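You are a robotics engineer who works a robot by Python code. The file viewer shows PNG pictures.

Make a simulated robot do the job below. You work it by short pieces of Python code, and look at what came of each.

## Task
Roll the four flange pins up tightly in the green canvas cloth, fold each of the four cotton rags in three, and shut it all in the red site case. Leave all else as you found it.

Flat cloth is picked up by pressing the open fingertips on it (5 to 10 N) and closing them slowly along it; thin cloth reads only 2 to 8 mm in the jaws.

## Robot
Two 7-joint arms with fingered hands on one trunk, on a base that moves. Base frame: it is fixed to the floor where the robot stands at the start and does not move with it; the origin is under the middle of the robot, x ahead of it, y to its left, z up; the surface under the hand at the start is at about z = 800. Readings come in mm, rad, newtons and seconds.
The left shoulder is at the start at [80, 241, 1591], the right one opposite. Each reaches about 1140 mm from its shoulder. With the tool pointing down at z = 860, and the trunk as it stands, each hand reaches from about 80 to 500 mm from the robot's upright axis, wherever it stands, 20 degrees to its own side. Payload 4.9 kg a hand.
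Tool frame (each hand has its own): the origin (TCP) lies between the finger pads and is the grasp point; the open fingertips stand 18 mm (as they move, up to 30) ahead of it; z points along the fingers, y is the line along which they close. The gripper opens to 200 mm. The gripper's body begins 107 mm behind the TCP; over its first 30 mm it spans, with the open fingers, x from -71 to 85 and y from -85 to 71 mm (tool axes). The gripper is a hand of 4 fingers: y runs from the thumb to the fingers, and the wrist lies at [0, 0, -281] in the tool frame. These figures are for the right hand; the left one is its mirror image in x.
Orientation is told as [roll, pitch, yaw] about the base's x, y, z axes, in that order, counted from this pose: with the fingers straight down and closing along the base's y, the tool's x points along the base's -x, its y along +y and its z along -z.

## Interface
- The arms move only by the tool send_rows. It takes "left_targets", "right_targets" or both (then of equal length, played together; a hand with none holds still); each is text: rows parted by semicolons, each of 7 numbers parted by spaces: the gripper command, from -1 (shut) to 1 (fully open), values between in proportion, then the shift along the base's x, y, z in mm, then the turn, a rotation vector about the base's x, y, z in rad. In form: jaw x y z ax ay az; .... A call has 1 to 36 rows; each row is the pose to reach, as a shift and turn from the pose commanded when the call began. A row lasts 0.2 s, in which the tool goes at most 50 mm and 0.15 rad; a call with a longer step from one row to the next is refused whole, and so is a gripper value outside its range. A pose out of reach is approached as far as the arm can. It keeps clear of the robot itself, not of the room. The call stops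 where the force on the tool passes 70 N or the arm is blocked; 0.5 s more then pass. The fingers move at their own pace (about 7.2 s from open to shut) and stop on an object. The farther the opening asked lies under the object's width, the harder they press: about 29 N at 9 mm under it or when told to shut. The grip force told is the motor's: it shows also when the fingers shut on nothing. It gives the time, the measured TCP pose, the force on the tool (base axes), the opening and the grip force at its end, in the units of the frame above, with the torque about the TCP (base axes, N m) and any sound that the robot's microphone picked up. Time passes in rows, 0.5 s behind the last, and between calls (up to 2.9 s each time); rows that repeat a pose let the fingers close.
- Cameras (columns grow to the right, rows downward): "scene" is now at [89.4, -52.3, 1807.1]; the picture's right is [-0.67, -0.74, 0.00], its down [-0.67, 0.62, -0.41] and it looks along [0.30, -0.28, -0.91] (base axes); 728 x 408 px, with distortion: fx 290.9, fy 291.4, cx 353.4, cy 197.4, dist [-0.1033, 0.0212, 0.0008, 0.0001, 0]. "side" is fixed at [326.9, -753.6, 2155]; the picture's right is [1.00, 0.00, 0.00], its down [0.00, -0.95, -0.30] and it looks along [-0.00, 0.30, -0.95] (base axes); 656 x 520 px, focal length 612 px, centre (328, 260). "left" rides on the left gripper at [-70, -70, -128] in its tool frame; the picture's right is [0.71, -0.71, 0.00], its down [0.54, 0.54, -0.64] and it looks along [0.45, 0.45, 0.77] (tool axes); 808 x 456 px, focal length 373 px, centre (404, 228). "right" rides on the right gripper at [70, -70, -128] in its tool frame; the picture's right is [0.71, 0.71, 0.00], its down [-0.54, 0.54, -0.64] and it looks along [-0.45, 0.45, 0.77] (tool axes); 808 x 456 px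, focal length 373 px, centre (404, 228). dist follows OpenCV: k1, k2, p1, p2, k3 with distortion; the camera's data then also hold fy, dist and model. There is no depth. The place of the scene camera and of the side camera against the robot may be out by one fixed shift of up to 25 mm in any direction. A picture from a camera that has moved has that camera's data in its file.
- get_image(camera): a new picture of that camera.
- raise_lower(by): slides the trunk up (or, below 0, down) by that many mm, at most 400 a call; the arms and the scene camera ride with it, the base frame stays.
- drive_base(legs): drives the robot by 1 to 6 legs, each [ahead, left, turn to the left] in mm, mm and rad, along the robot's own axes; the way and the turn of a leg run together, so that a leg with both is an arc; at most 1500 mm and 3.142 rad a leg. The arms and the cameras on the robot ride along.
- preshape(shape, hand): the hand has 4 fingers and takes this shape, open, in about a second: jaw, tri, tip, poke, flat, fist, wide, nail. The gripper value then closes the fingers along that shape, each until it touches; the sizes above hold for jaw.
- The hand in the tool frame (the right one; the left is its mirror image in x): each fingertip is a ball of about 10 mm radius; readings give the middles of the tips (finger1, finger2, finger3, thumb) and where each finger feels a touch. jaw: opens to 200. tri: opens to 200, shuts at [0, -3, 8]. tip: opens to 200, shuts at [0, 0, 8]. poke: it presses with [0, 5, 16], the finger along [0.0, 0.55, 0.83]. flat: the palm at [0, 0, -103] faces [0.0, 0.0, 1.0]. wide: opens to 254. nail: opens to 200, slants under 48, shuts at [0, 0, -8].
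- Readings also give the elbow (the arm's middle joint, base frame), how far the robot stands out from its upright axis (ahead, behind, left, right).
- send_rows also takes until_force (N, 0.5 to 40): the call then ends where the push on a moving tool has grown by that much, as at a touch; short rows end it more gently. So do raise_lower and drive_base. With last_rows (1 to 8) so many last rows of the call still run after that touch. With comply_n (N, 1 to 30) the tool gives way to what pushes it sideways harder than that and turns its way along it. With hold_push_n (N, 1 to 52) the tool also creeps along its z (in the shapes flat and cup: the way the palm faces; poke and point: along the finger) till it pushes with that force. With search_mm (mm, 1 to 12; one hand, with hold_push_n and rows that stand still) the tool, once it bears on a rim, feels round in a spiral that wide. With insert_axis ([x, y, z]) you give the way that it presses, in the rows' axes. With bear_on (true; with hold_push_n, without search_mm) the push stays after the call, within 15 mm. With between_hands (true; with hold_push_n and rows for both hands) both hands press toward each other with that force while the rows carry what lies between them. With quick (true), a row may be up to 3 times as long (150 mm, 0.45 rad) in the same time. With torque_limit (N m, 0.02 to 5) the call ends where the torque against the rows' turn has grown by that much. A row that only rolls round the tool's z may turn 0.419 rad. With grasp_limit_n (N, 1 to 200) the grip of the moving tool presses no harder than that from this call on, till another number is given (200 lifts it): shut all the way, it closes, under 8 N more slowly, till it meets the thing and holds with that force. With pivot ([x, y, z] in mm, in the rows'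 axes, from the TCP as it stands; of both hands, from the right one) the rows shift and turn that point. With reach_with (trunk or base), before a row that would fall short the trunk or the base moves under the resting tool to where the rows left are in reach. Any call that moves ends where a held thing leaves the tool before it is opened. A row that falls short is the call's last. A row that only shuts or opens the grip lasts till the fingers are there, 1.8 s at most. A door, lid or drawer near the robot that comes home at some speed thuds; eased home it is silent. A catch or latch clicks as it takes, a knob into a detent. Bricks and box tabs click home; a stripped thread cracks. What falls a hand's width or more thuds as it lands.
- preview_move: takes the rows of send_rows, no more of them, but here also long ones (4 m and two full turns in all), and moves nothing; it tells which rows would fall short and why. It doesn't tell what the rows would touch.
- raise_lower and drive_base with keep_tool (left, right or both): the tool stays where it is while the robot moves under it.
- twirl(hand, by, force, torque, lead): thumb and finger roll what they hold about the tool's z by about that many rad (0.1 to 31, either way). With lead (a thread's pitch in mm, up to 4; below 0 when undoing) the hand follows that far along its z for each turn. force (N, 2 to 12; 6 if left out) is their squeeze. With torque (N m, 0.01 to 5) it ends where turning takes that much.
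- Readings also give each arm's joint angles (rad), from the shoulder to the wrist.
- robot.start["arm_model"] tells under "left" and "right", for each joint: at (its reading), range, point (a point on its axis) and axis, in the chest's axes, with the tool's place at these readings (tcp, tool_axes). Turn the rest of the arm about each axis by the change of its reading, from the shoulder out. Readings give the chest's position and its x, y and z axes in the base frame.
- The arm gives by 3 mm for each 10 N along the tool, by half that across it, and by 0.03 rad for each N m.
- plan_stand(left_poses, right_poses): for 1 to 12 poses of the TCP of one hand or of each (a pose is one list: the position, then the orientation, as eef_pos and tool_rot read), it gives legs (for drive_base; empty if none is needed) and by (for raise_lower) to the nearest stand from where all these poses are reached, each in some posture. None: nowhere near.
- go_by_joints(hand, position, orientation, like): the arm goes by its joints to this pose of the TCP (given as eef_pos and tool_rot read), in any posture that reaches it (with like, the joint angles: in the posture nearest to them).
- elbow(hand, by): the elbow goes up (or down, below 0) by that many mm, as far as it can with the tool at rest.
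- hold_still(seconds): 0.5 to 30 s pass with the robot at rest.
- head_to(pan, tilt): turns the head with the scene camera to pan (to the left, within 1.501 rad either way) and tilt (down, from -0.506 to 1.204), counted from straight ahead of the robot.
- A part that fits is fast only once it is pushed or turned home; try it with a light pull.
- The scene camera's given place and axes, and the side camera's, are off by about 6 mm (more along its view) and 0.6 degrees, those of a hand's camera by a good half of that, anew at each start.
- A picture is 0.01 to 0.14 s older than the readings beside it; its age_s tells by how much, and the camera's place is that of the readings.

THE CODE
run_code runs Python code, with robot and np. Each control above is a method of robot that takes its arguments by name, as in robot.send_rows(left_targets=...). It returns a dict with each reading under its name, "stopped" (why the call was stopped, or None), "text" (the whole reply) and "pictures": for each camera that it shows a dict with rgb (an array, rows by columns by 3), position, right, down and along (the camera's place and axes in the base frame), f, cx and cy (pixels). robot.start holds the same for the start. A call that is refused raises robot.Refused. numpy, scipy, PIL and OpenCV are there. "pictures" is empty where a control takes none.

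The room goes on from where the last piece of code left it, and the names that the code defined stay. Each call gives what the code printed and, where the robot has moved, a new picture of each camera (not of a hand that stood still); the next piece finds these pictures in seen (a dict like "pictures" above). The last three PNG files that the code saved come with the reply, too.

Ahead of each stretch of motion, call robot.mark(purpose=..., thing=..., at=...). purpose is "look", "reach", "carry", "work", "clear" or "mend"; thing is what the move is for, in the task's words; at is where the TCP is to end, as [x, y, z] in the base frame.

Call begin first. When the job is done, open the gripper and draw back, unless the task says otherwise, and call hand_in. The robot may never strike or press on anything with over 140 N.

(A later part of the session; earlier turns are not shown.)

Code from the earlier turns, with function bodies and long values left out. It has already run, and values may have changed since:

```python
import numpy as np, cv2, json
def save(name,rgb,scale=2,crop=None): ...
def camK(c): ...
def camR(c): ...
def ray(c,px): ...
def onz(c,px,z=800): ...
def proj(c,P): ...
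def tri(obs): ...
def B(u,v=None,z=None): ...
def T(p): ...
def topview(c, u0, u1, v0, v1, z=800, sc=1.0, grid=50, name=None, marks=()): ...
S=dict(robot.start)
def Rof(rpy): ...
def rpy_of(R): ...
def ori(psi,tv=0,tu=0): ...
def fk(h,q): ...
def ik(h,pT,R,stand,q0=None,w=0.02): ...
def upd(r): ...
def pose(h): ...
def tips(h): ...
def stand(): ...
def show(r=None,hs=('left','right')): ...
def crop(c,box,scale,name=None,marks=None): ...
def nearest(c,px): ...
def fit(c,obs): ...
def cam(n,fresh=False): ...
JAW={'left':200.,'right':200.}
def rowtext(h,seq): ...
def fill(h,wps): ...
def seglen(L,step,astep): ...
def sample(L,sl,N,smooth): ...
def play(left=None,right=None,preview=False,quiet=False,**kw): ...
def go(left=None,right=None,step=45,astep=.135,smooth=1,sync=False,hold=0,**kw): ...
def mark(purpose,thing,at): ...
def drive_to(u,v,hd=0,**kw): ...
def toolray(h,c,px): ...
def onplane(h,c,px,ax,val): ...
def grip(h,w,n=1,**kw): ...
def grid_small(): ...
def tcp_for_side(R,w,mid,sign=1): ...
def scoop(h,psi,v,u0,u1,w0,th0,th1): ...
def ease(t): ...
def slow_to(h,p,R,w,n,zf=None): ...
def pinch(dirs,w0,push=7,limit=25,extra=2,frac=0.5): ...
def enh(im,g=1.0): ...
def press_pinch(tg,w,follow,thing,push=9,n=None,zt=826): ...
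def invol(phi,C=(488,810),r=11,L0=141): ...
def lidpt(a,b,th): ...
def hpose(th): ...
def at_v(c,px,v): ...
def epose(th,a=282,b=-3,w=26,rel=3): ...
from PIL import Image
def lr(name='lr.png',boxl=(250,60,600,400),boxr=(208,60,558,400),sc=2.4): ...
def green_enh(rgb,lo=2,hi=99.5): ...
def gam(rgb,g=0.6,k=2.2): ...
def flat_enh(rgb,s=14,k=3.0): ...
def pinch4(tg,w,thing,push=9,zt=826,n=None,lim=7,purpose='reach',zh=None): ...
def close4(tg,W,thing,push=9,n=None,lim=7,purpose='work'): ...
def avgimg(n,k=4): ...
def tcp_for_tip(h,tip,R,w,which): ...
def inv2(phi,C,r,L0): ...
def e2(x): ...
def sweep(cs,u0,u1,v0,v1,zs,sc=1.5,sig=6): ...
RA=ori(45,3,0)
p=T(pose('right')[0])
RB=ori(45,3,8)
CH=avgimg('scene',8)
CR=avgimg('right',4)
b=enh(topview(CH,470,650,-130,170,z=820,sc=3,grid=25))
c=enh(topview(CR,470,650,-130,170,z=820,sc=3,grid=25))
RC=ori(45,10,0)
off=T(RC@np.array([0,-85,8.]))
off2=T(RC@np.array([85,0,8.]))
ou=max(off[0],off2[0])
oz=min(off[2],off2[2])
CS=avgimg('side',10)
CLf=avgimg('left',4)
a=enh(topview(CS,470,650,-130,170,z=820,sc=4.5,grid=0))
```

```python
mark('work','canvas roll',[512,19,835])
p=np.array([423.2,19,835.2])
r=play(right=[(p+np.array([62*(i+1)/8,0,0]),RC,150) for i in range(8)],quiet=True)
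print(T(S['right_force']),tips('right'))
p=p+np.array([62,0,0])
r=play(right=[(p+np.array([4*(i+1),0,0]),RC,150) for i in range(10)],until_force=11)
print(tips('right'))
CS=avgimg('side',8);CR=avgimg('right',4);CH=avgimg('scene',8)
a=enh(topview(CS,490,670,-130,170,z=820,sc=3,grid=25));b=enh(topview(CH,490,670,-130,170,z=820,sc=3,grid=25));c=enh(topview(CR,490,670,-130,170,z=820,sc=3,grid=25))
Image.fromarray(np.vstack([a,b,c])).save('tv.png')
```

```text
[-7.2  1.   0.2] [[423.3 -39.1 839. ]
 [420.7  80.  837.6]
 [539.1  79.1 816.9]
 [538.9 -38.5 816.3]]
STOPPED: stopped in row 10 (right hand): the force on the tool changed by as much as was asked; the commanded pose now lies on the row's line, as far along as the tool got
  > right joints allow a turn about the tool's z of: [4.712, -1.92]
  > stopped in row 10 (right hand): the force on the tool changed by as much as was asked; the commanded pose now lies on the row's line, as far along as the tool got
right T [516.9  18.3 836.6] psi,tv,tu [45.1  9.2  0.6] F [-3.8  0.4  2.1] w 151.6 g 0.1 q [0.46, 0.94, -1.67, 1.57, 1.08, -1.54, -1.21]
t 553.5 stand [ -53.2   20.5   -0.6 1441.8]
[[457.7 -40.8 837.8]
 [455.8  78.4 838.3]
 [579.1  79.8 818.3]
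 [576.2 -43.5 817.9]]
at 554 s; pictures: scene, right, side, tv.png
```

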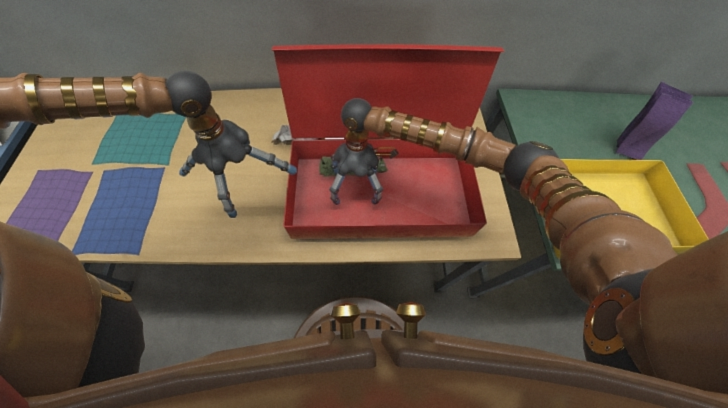

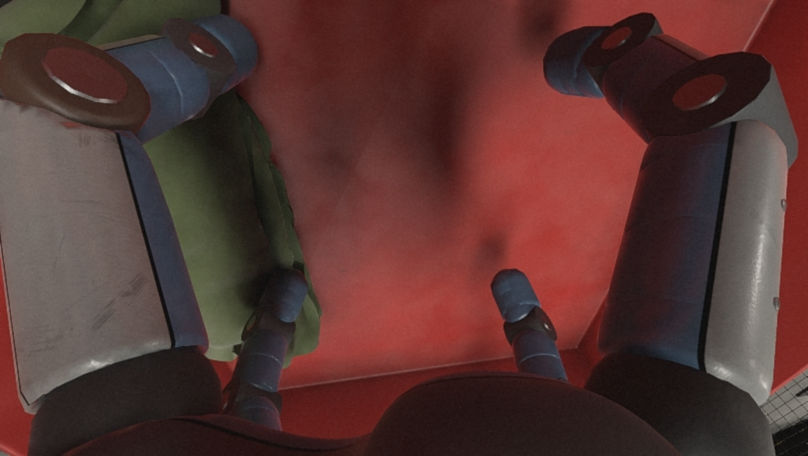

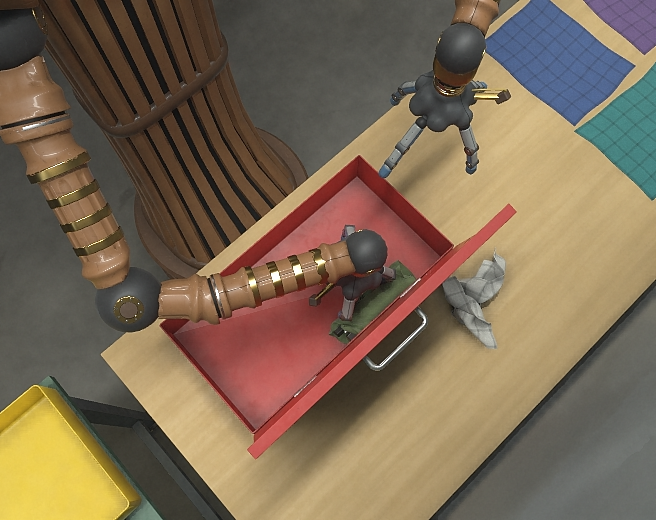

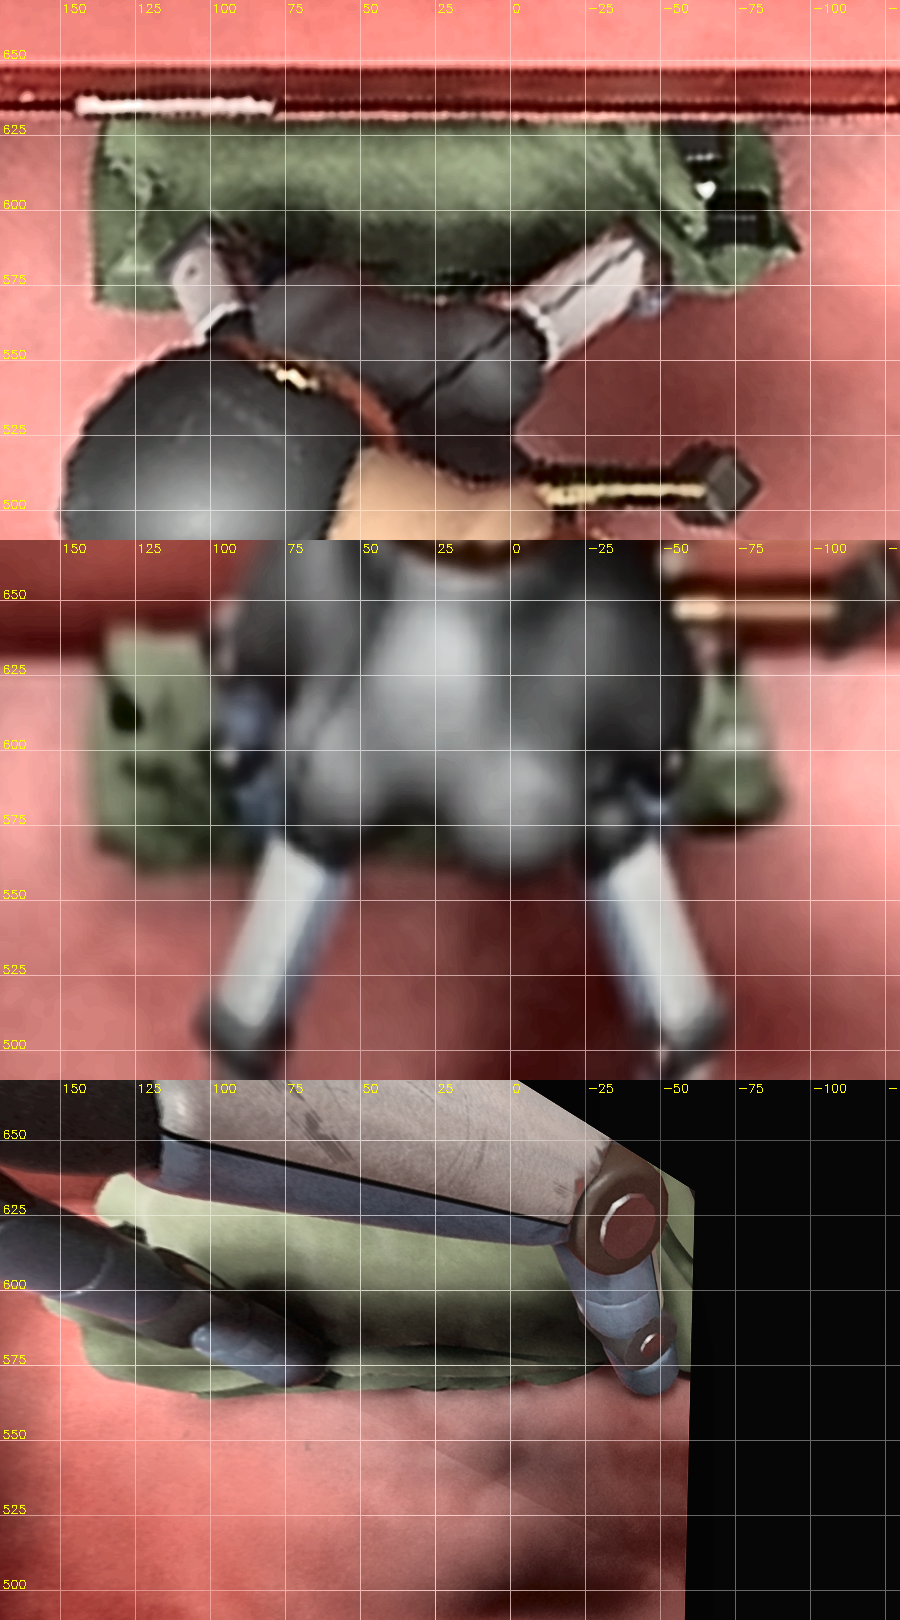

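```python
mark('mend','canvas roll',[525,-105,885])
RD=ori(45,0,0)
r=go(right=[((505,18,845),RC,150),((505,5,885),ori(45,6,0),140),((525,-105,885),RD,100)],step=24,hold=2)
print(tips('right'))
CS=avgimg('side',8);CR=avgimg('right',4);CH=avgimg('scene',8)
a=enh(topview(CS,520,670,-130,170,z=820,sc=3.3,grid=25));b=enh(topview(CH,520,670,-130,170,z=820,sc=3.3,grid=25));c=enh(topview(CR,520,670,-130,170,z=820,sc=3.3,grid=25))
Image.fromarray(np.vstack([a,b,c])).save('tv.png')
Image.fromarray(cv2.resize(enh(CR['rgb'][100:400,120:420].copy()),None,fx=4,fy=4,interpolation=cv2.INTER_CUBIC)).save('r.png')
```

```text
> left_mean force: [0.11, 0.6, 0.66]
  > right_mean force: [1.11, 0.5, -0.79]
  > right joints allow a turn about the tool's z of: [4.712, -1.92]
right T [ 525.1 -105.5  883.3] psi,tv,tu [44.6  0.5 -0.3] F [ 0.3  0.8 -1.1] w 99.8 g 0.0 q [0.79, 1.01, -1.78, 1.86, 0.98, -1.56, -1.22]
t 556.8 stand [ -53.5   20.5   -0.6 1442.5]
[[ 481.9 -147.7  875.6]
 [ 482.1  -62.9  875. ]
 [ 567.7  -63.9  874.5]
 [ 566.8 -147.8  875.6]]
at 557 s; pictures: scene, right, side, tv.png, r.png
```

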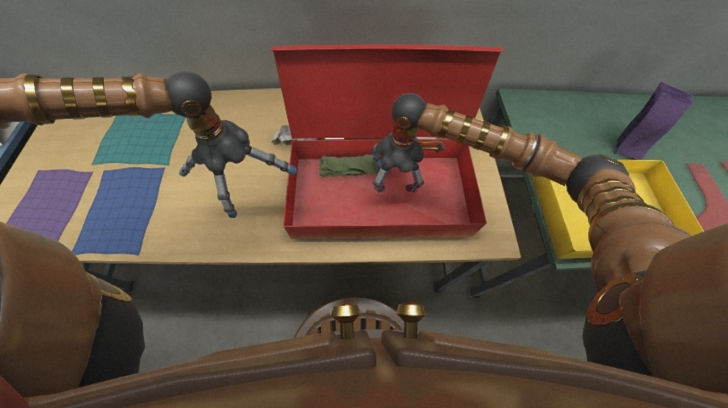

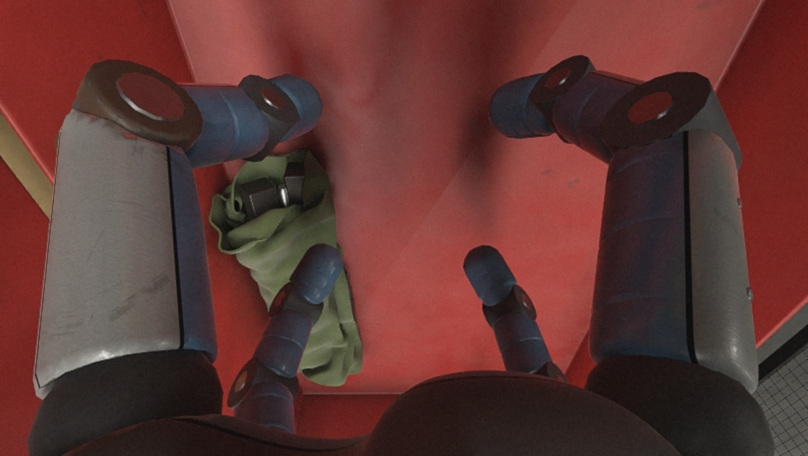

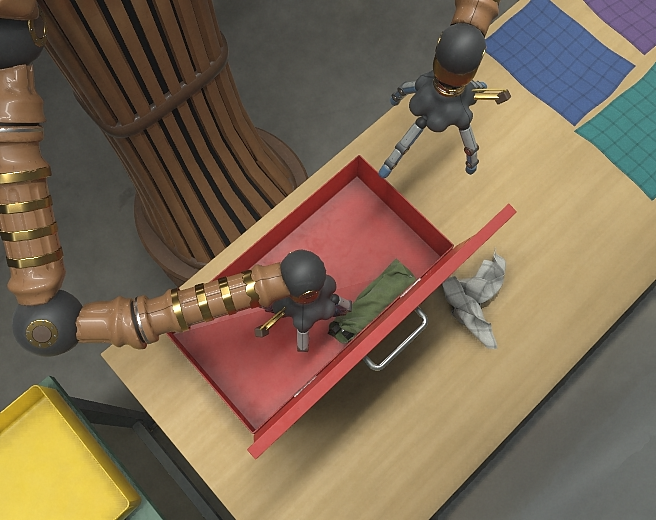

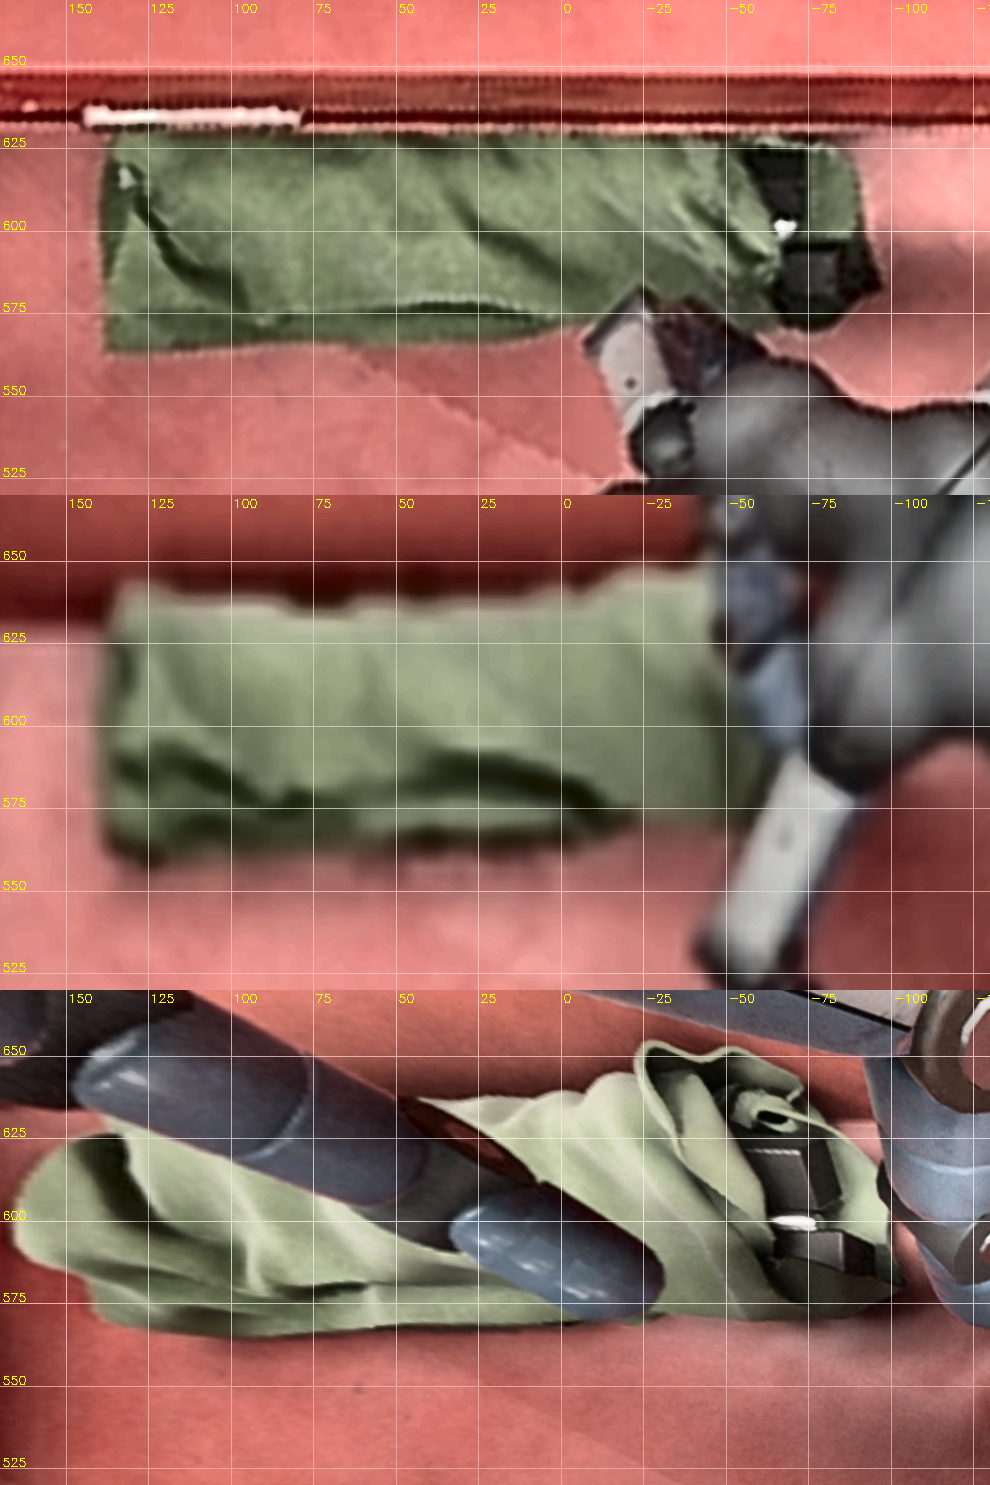

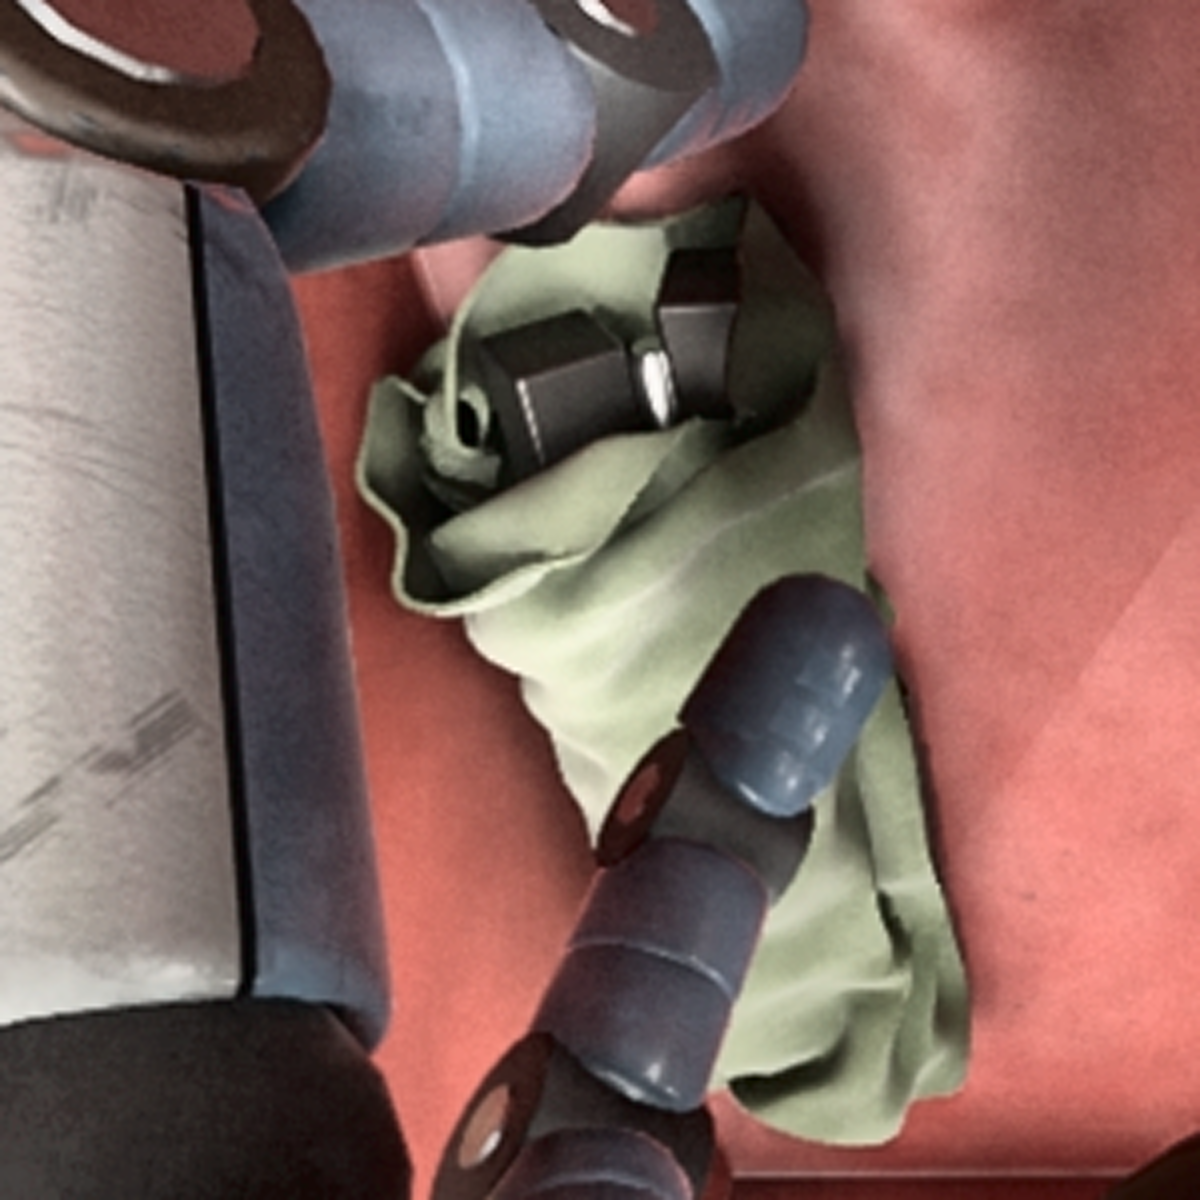

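```python
mark('mend','flange pins',[555,-116,828])
r=go(right=[((554,-146,858),RD,100),((555,-146,828),RD,100)],step=16,quiet=True)
print(tips('right'))
r=play(right=[(np.array([555,-146+4*(i+1),828]),RD,100) for i in range(8)],until_force=10)
print(tips('right'))
CS=avgimg('side',8);CR=avgimg('right',4)
Image.fromarray(cv2.resize(enh(CR['rgb'][100:456,100:456].copy()),None,fx=3,fy=3,interpolation=cv2.INTER_CUBIC)).save('r.png')
Image.fromarray(enh(topview(CS,520,670,-130,170,z=820,sc=4,grid=25))).save('tv.png')
```

```text
[[ 512.2 -188.5  819.4]
 [ 511.5 -103.7  818.9]
 [ 597.2 -103.7  819.5]
 [ 597.1 -187.7  820.5]]
  > right_touch: [-, -, [-64.6, 1.8, 10.5], -]
  > right joints allow a turn about the tool's z of: [5.061, -1.92]
right T [ 555.1 -114.6  828.1] psi,tv,tu [44.6 -0.4  0.2] F [-0.9 -3.4  0.8] w 98.9 g 0.1 q [0.77, 0.97, -1.8, 1.7, 0.93, -1.45, -1.32]
t 561.0 stand [ -53.5   20.5   -0.6 1442.5]
[[ 512.  -156.7  819.4]
 [ 512.2  -72.   819.6]
 [ 595.8  -74.6  821.4]
 [ 596.9 -156.8  820.6]]
at 564 s; pictures: scene, right, side, r.png, tv.png
```

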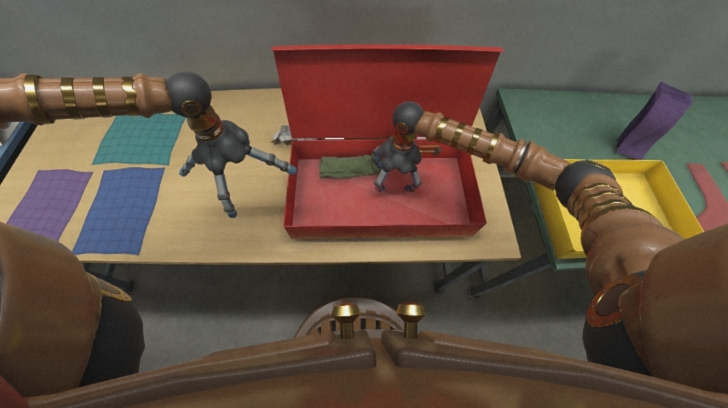

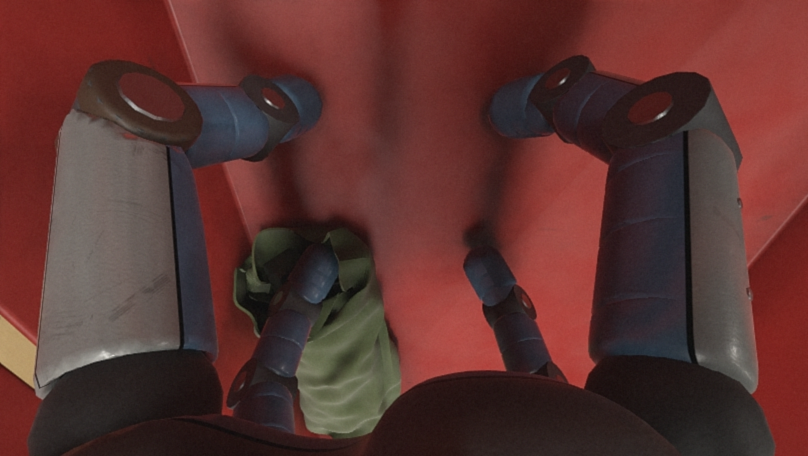

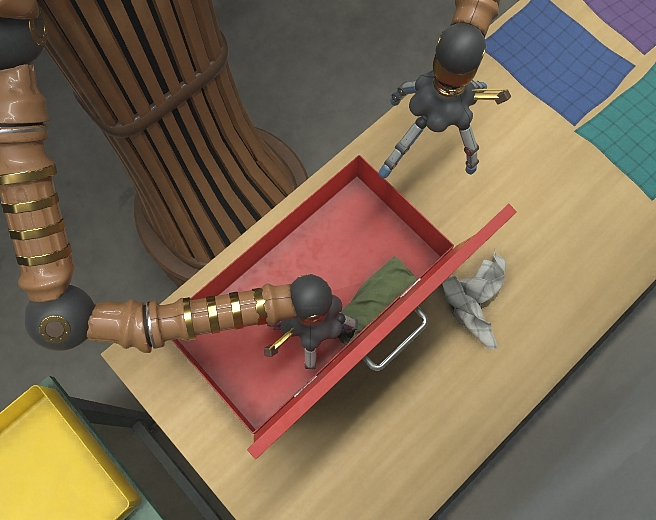

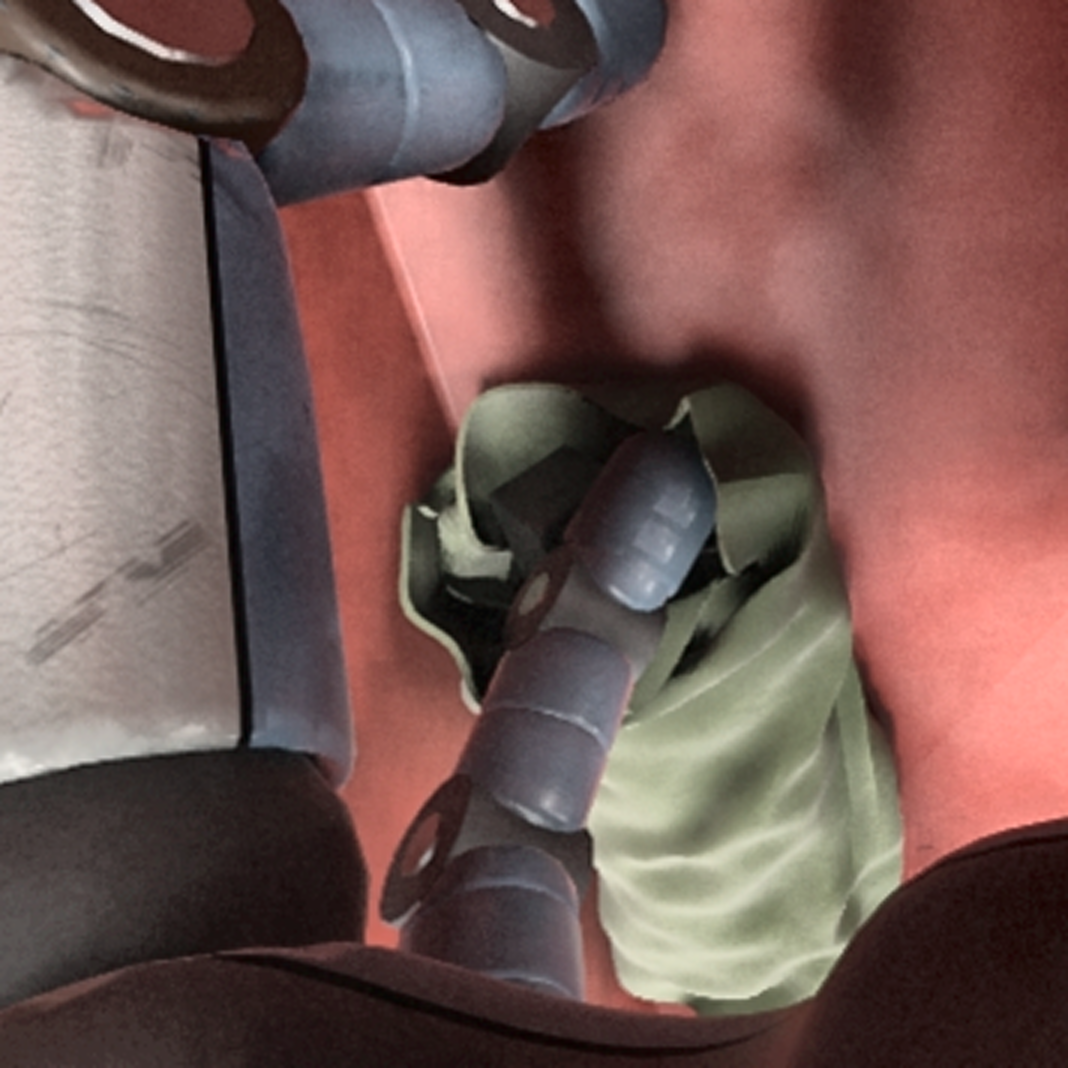

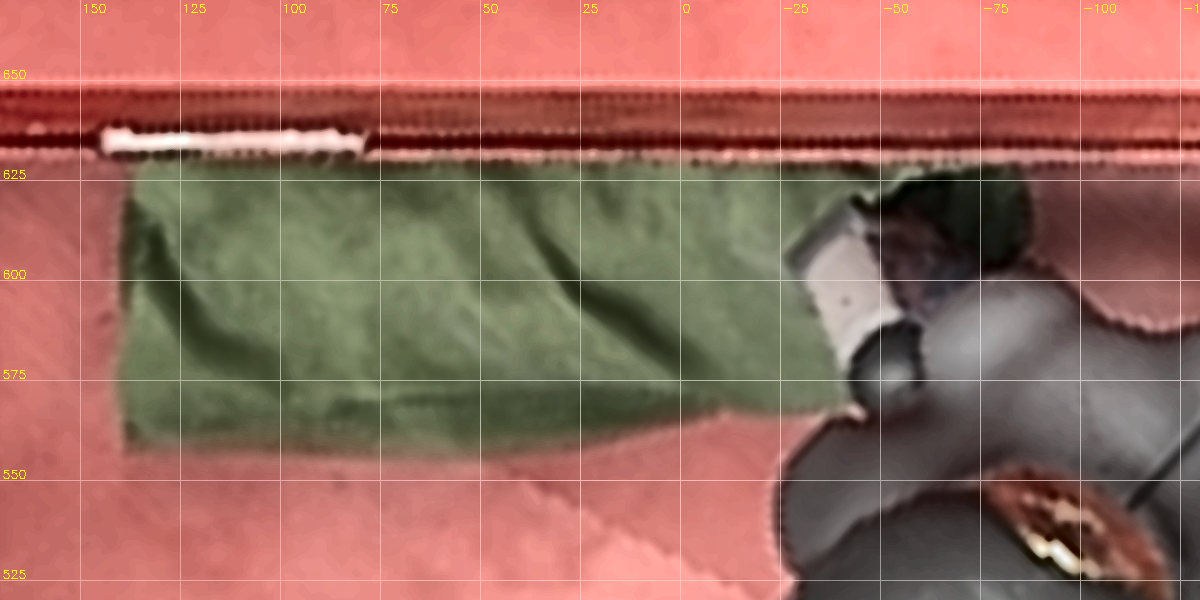

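```python
RA=ori(45,3,0)
def far_tcp(u,z,w,R=RA,v=29):
    o=T(R@np.array([0,-(w/2+10),8.]));return np.array([u-o[0],v,z-o[2]])
mark('reach','canvas roll',far_tcp(536,817,130))
r=go(right=[((553,-130,830),RD,100),((540,-130,872),RD,110),(far_tcp(540,865,130,v=0),RA,130),(far_tcp(536,845,130),RA,130),(far_tcp(536,816.3,130),RA,130)],step=26,quiet=True)
print(tips('right'),T(S['right_force']))
mark('work','canvas roll',far_tcp(612,836,172))
path=[(543,816,130),(551,816,130),(559,816,130),(566,816,130),(571,816,130),(574,817,130),(575.5,821,133),(577,826,138),(580,831,143),(585,834.5,148),(592,835.5,153),(599,835.5,158),(605,835.5,163),(610,835.5,168),(613,835.5,172),(613,835.5,172)]
r=play(right=[(far_tcp(u,z,w),RA,w) for u,z,w in path])
print(tips('right'))
CS=avgimg('side',8);CR=avgimg('right',4);CH=avgimg('scene',8)
a=enh(topview(CS,520,670,-130,170,z=820,sc=3.3,grid=25));b=enh(topview(CH,520,670,-130,170,z=820,sc=3.3,grid=25));c=enh(topview(CR,520,670,-130,170,z=820,sc=3.3,grid=25))
Image.fromarray(np.vstack([a,b,c])).save('tv.png')
```

```text
[[430.8 -22.8 821.3]
 [430.2  81.8 821.9]
 [535.5  82.3 815.4]
 [534.5 -22.7 815.9]] [ 0.5 -0.1 -1.3]
  > right_touch: [-, -, -, [-6.7, -105.6, -1.2]]
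  > right joints allow a turn about the tool's z of: [4.712, -1.92]
right T [538.7  31.2 847.5] psi,tv,tu [43.   3.5 -0.3] F [-20.9   3.2   2.9] w 172.8 g 0.1 q [0.43, 0.94, -1.65, 1.58, 1.0, -1.54, -1.14]
t 570.8 stand [ -53.5   20.5   -0.6 1442.3]
[[468.6 -34.6 844.4]
 [472.  101.5 841.1]
 [607.4  96.7 834.9]
 [605.3 -40.9 836.7]]
at 572 s; pictures: scene, right, side, tv.png
```

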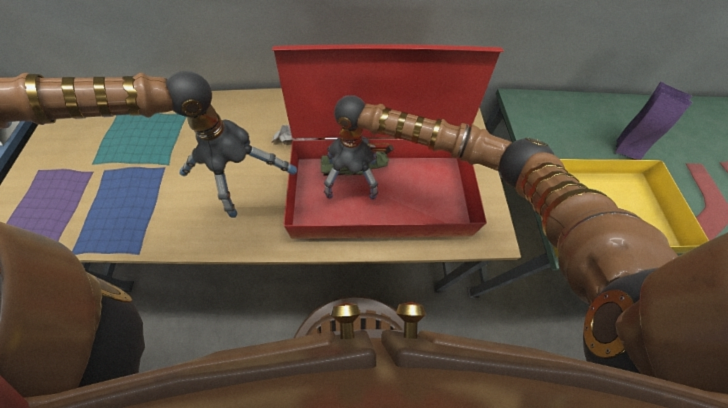

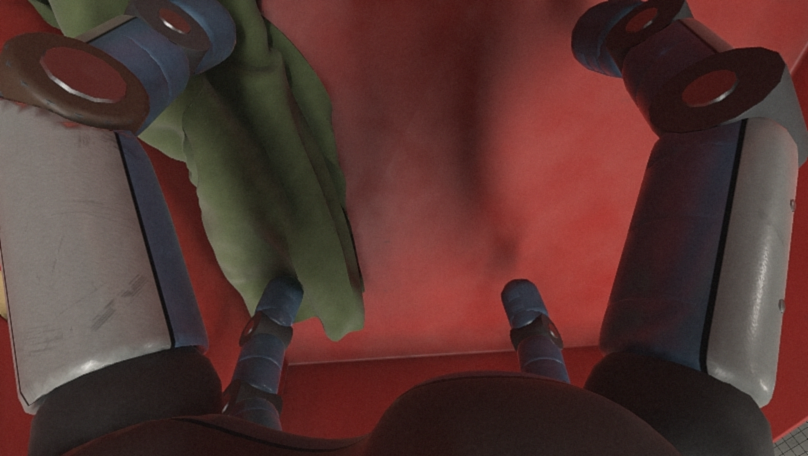

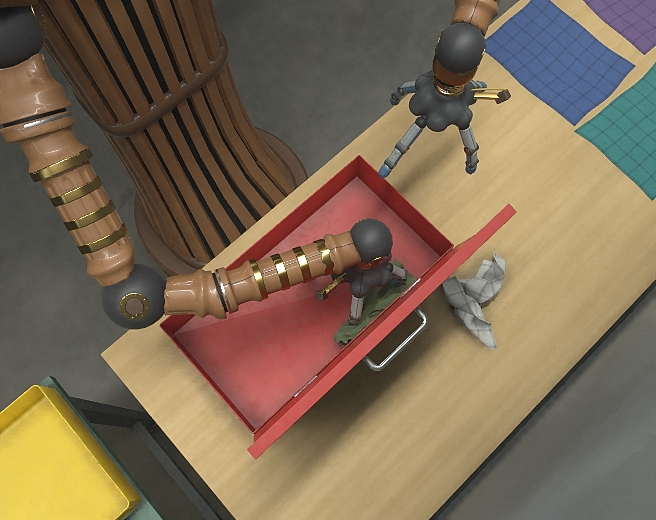

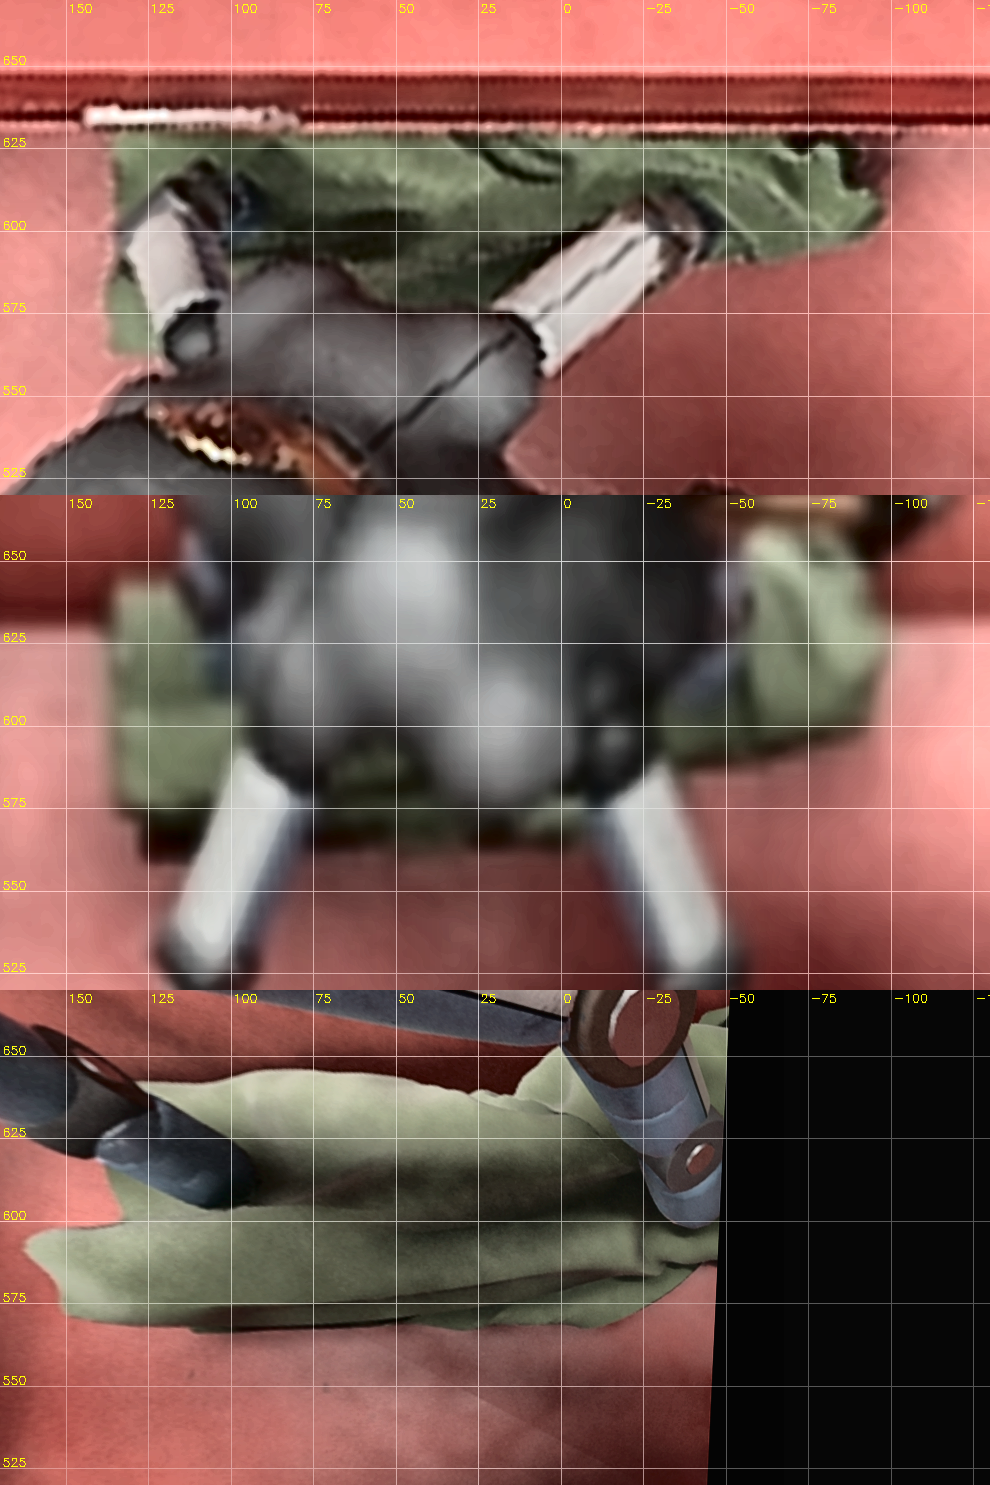

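```python
mark('clear','canvas roll',[500,-150,960])
r=go(right=[((531,31,853),RA,172),((522,28,885),RA,172),((505,-60,930),ori(45,0,0),190),((500,-150,960),ori(45,0,0),200)],step=24,hold=1)
CS=avgimg('side',8);CR=avgimg('right',4);CH=avgimg('scene',8);CLf=avgimg('left',4)
a=enh(topview(CS,520,670,-130,170,z=820,sc=3.3,grid=25));b=enh(topview(CH,520,670,-130,170,z=820,sc=3.3,grid=25));c=enh(topview(CR,520,670,-130,170,z=820,sc=3.3,grid=25))
Image.fromarray(np.vstack([a,b,c])).save('tv.png')
px=proj(CR,B(np.array([[600,0,820.]])))[0].astype(int);print(px)
Image.fromarray(cv2.resize(enh(CR['rgb'][max(0,px[1]-110):px[1]+90,px[0]-100:px[0]+100].copy()),None,fx=5,fy=5,interpolation=cv2.INTER_CUBIC)).save('r.png')
```

```text
> right joints allow a turn about the tool's z of: [4.538, -1.92]
right T [ 507.6 -152.8  960.1] psi,tv,tu [47.1 -0.4  0.3] F [-0.1  1.1 -2. ] w 198.7 g 0.0 q [0.92, 1.09, -1.74, 2.04, 1.06, -1.64, -1.26]
t 574.5 stand [ -53.5   20.5   -0.6 1441.9]
[305 244]
at 574 s; pictures: scene, right, side, tv.png, r.png
```

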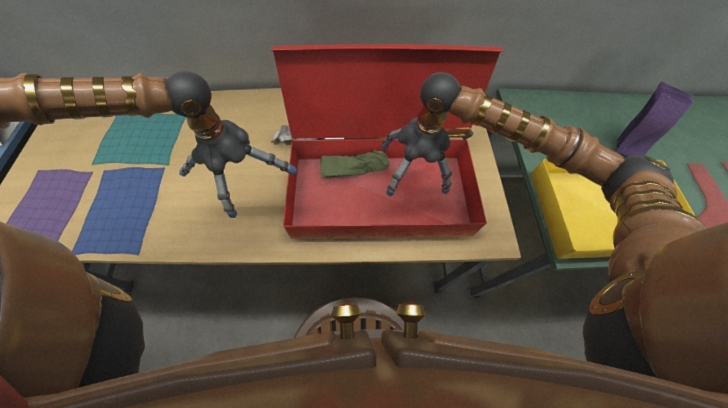

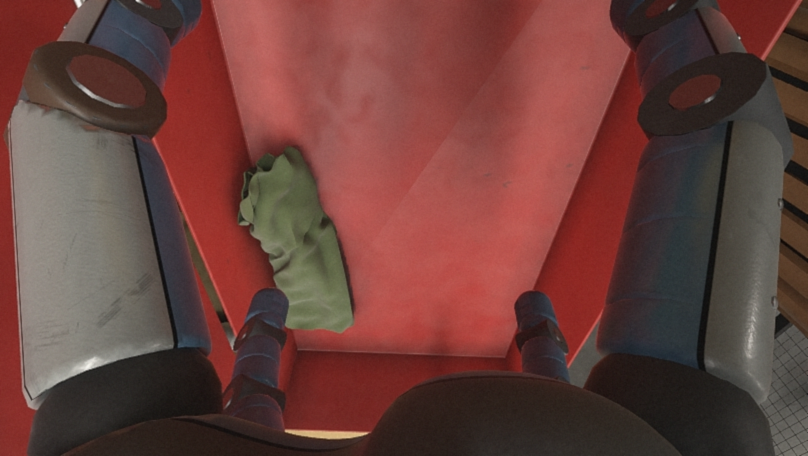

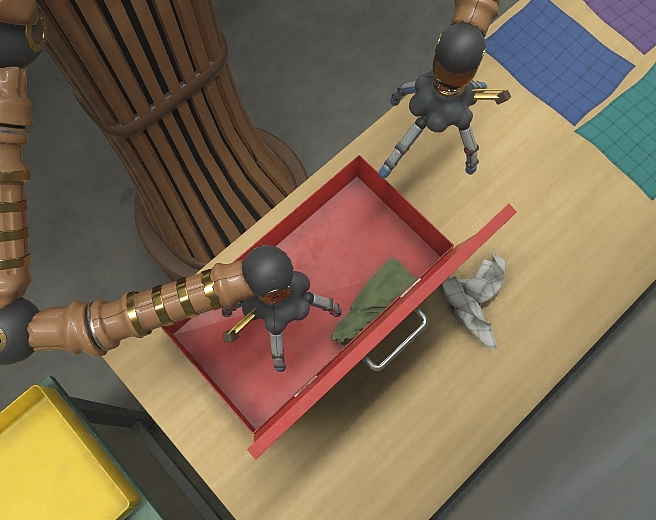

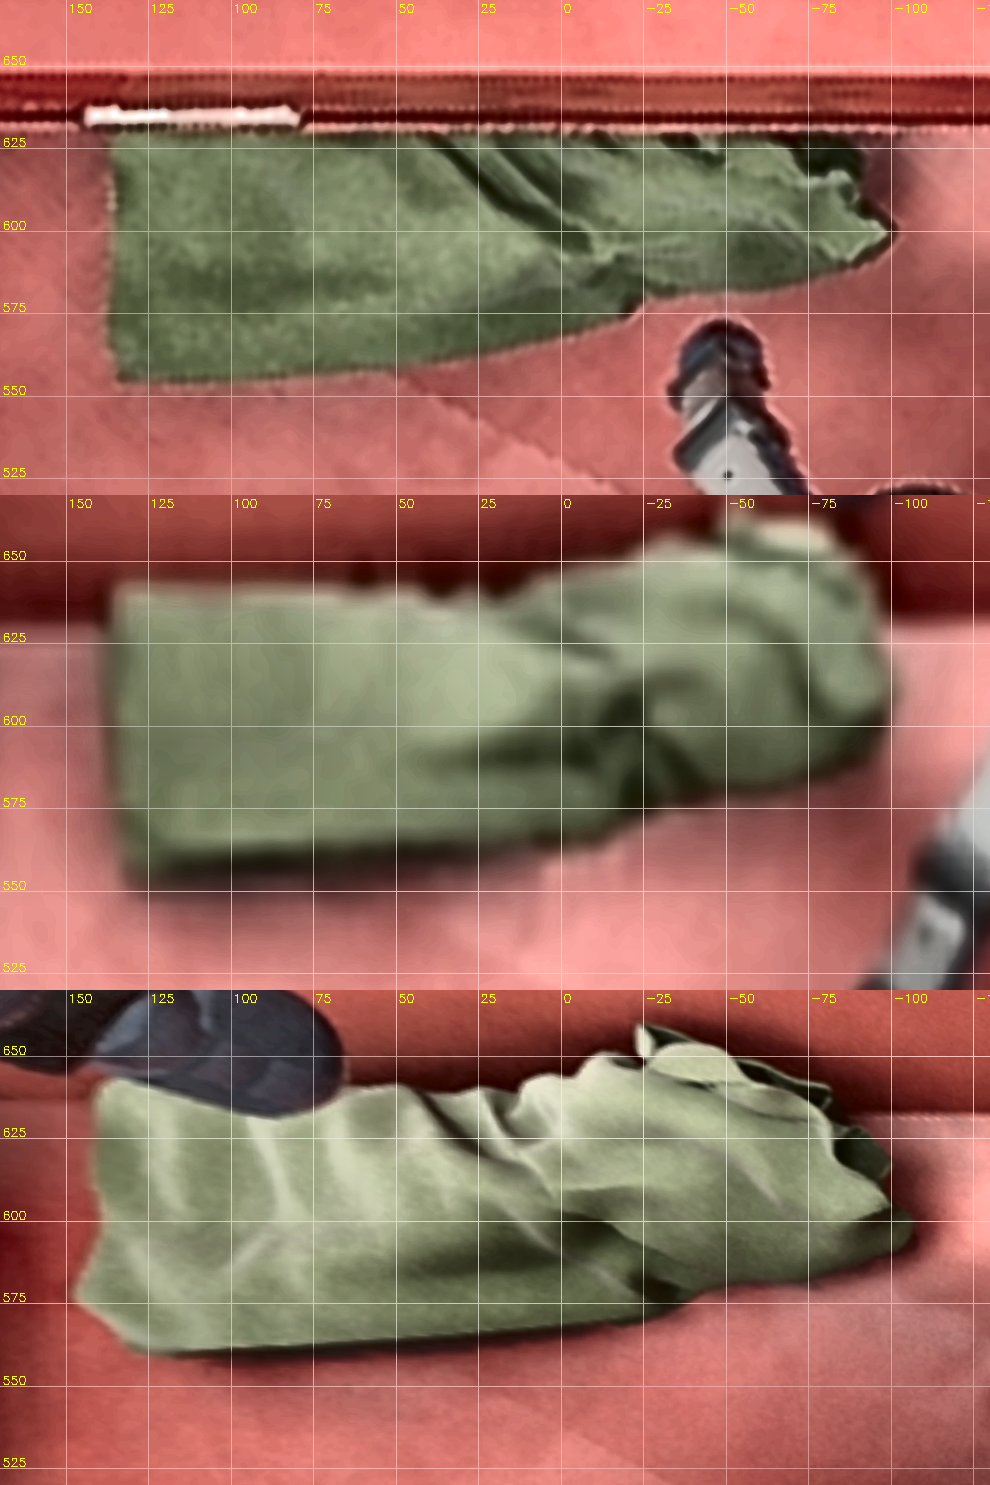

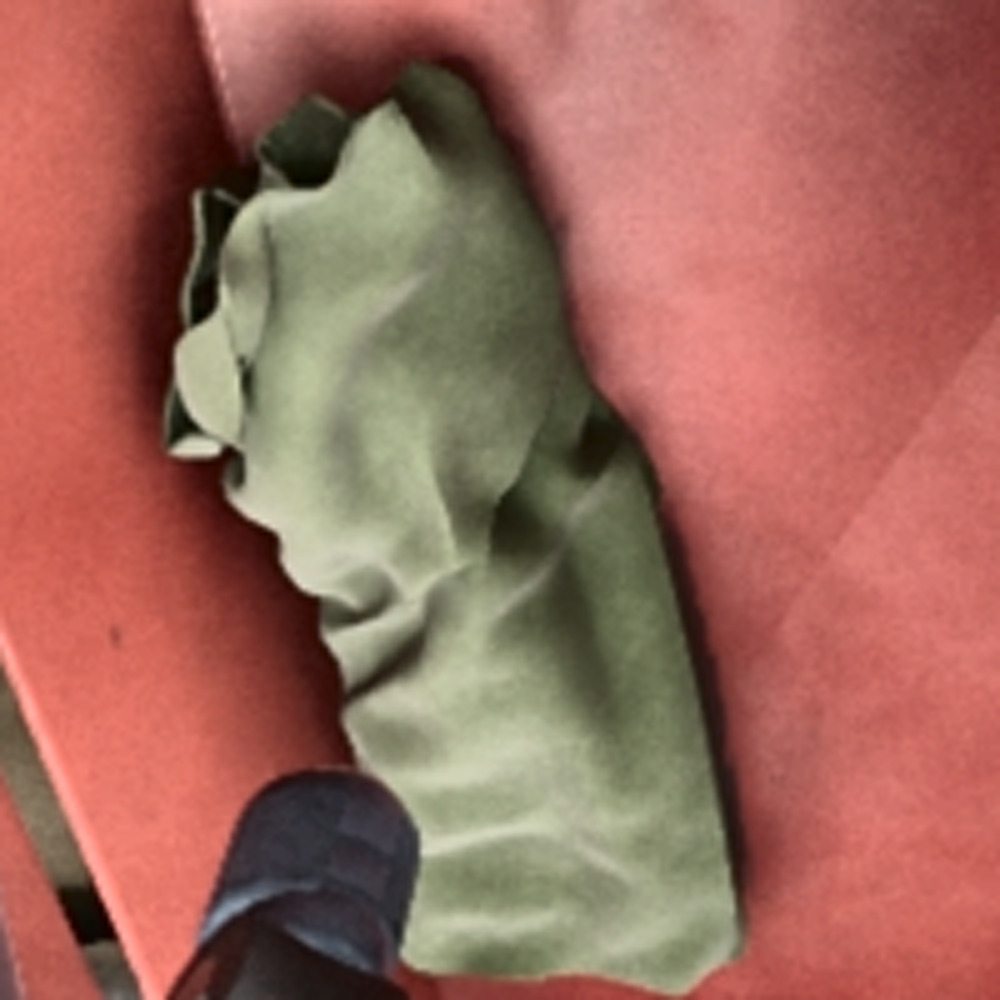

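```python
mark('reach','canvas roll',[565,-72,885])
upd(robot.preshape(shape='jaw',hand='left'));JAW['left']=200
RL2=ori(-225,-2,0);RR2=ori(45,-2,0)
Lw=[((480,220,1010),ori(-240,-2,0),165),((530,134,960),RL2,125),((564,132,895),RL2,100),((565,132,872),RL2,100)]
Rw=[((512,-135,950),RR2,165),((535,-100,925),RR2,125),((564,-74,900),RR2,100),((565,-72,885),RR2,100)]
go(left=Lw,right=Rw,sync=True,step=16,preview=True)
r=go(left=Lw,right=Rw,sync=True,step=16,hold=1)
print(tips('left'),tips('right'))
lr('lr.png',boxl=(380,20,700,380),boxr=(108,20,428,380),sc=2.5)
```

```text
every row is in reach
left fingertips at the last pose, as now bent (base frame): [[487.0, -210.0, 861.0], [374.0, -317.0, 861.0], [480.0, -432.0, 868.0], [594.0, -324.0, 867.0]]
right fingertips at the last pose, as now bent (base frame): [[225.0, -458.0, 874.0], [338.0, -351.0, 874.0], [444.0, -464.0, 880.0], [331.0, -571.0, 879.0]]
  > left joints allow a turn about the tool's z of: [1.92, -4.887]
  > right joints allow a turn about the tool's z of: [4.887, -1.92]
left T [564.7 132.8 872. ] psi,tv,tu [135.   -2.    0.1] F [-1.1  0.7  0.2] w 100.0 g 0.0 q [0.64, 1.32, -2.0, 1.77, 1.17, -1.21, -1.08]
right T [565.1 -72.3 884.3] psi,tv,tu [45.1 -2.1  0. ] F [ 0.1  0.1 -0.8] w 101.0 g 0.1 q [0.68, 1.0, -1.72, 1.76, 0.95, -1.54, -1.23]
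t 581.0 stand [ -53.5   20.5   -0.6 1442.3]
[[523.3 175.1 862.9]
 [523.4  91.4 861.7]
 [607.2  90.9 865. ]
 [607.4 175.3 865.5]] [[ 524.1 -114.4  874.4]
 [ 522.7  -30.   874.8]
 [ 608.2  -30.7  877.7]
 [ 607.6 -114.   877.7]]
at 581 s; pictures: scene, right, left, side, lr.png
```

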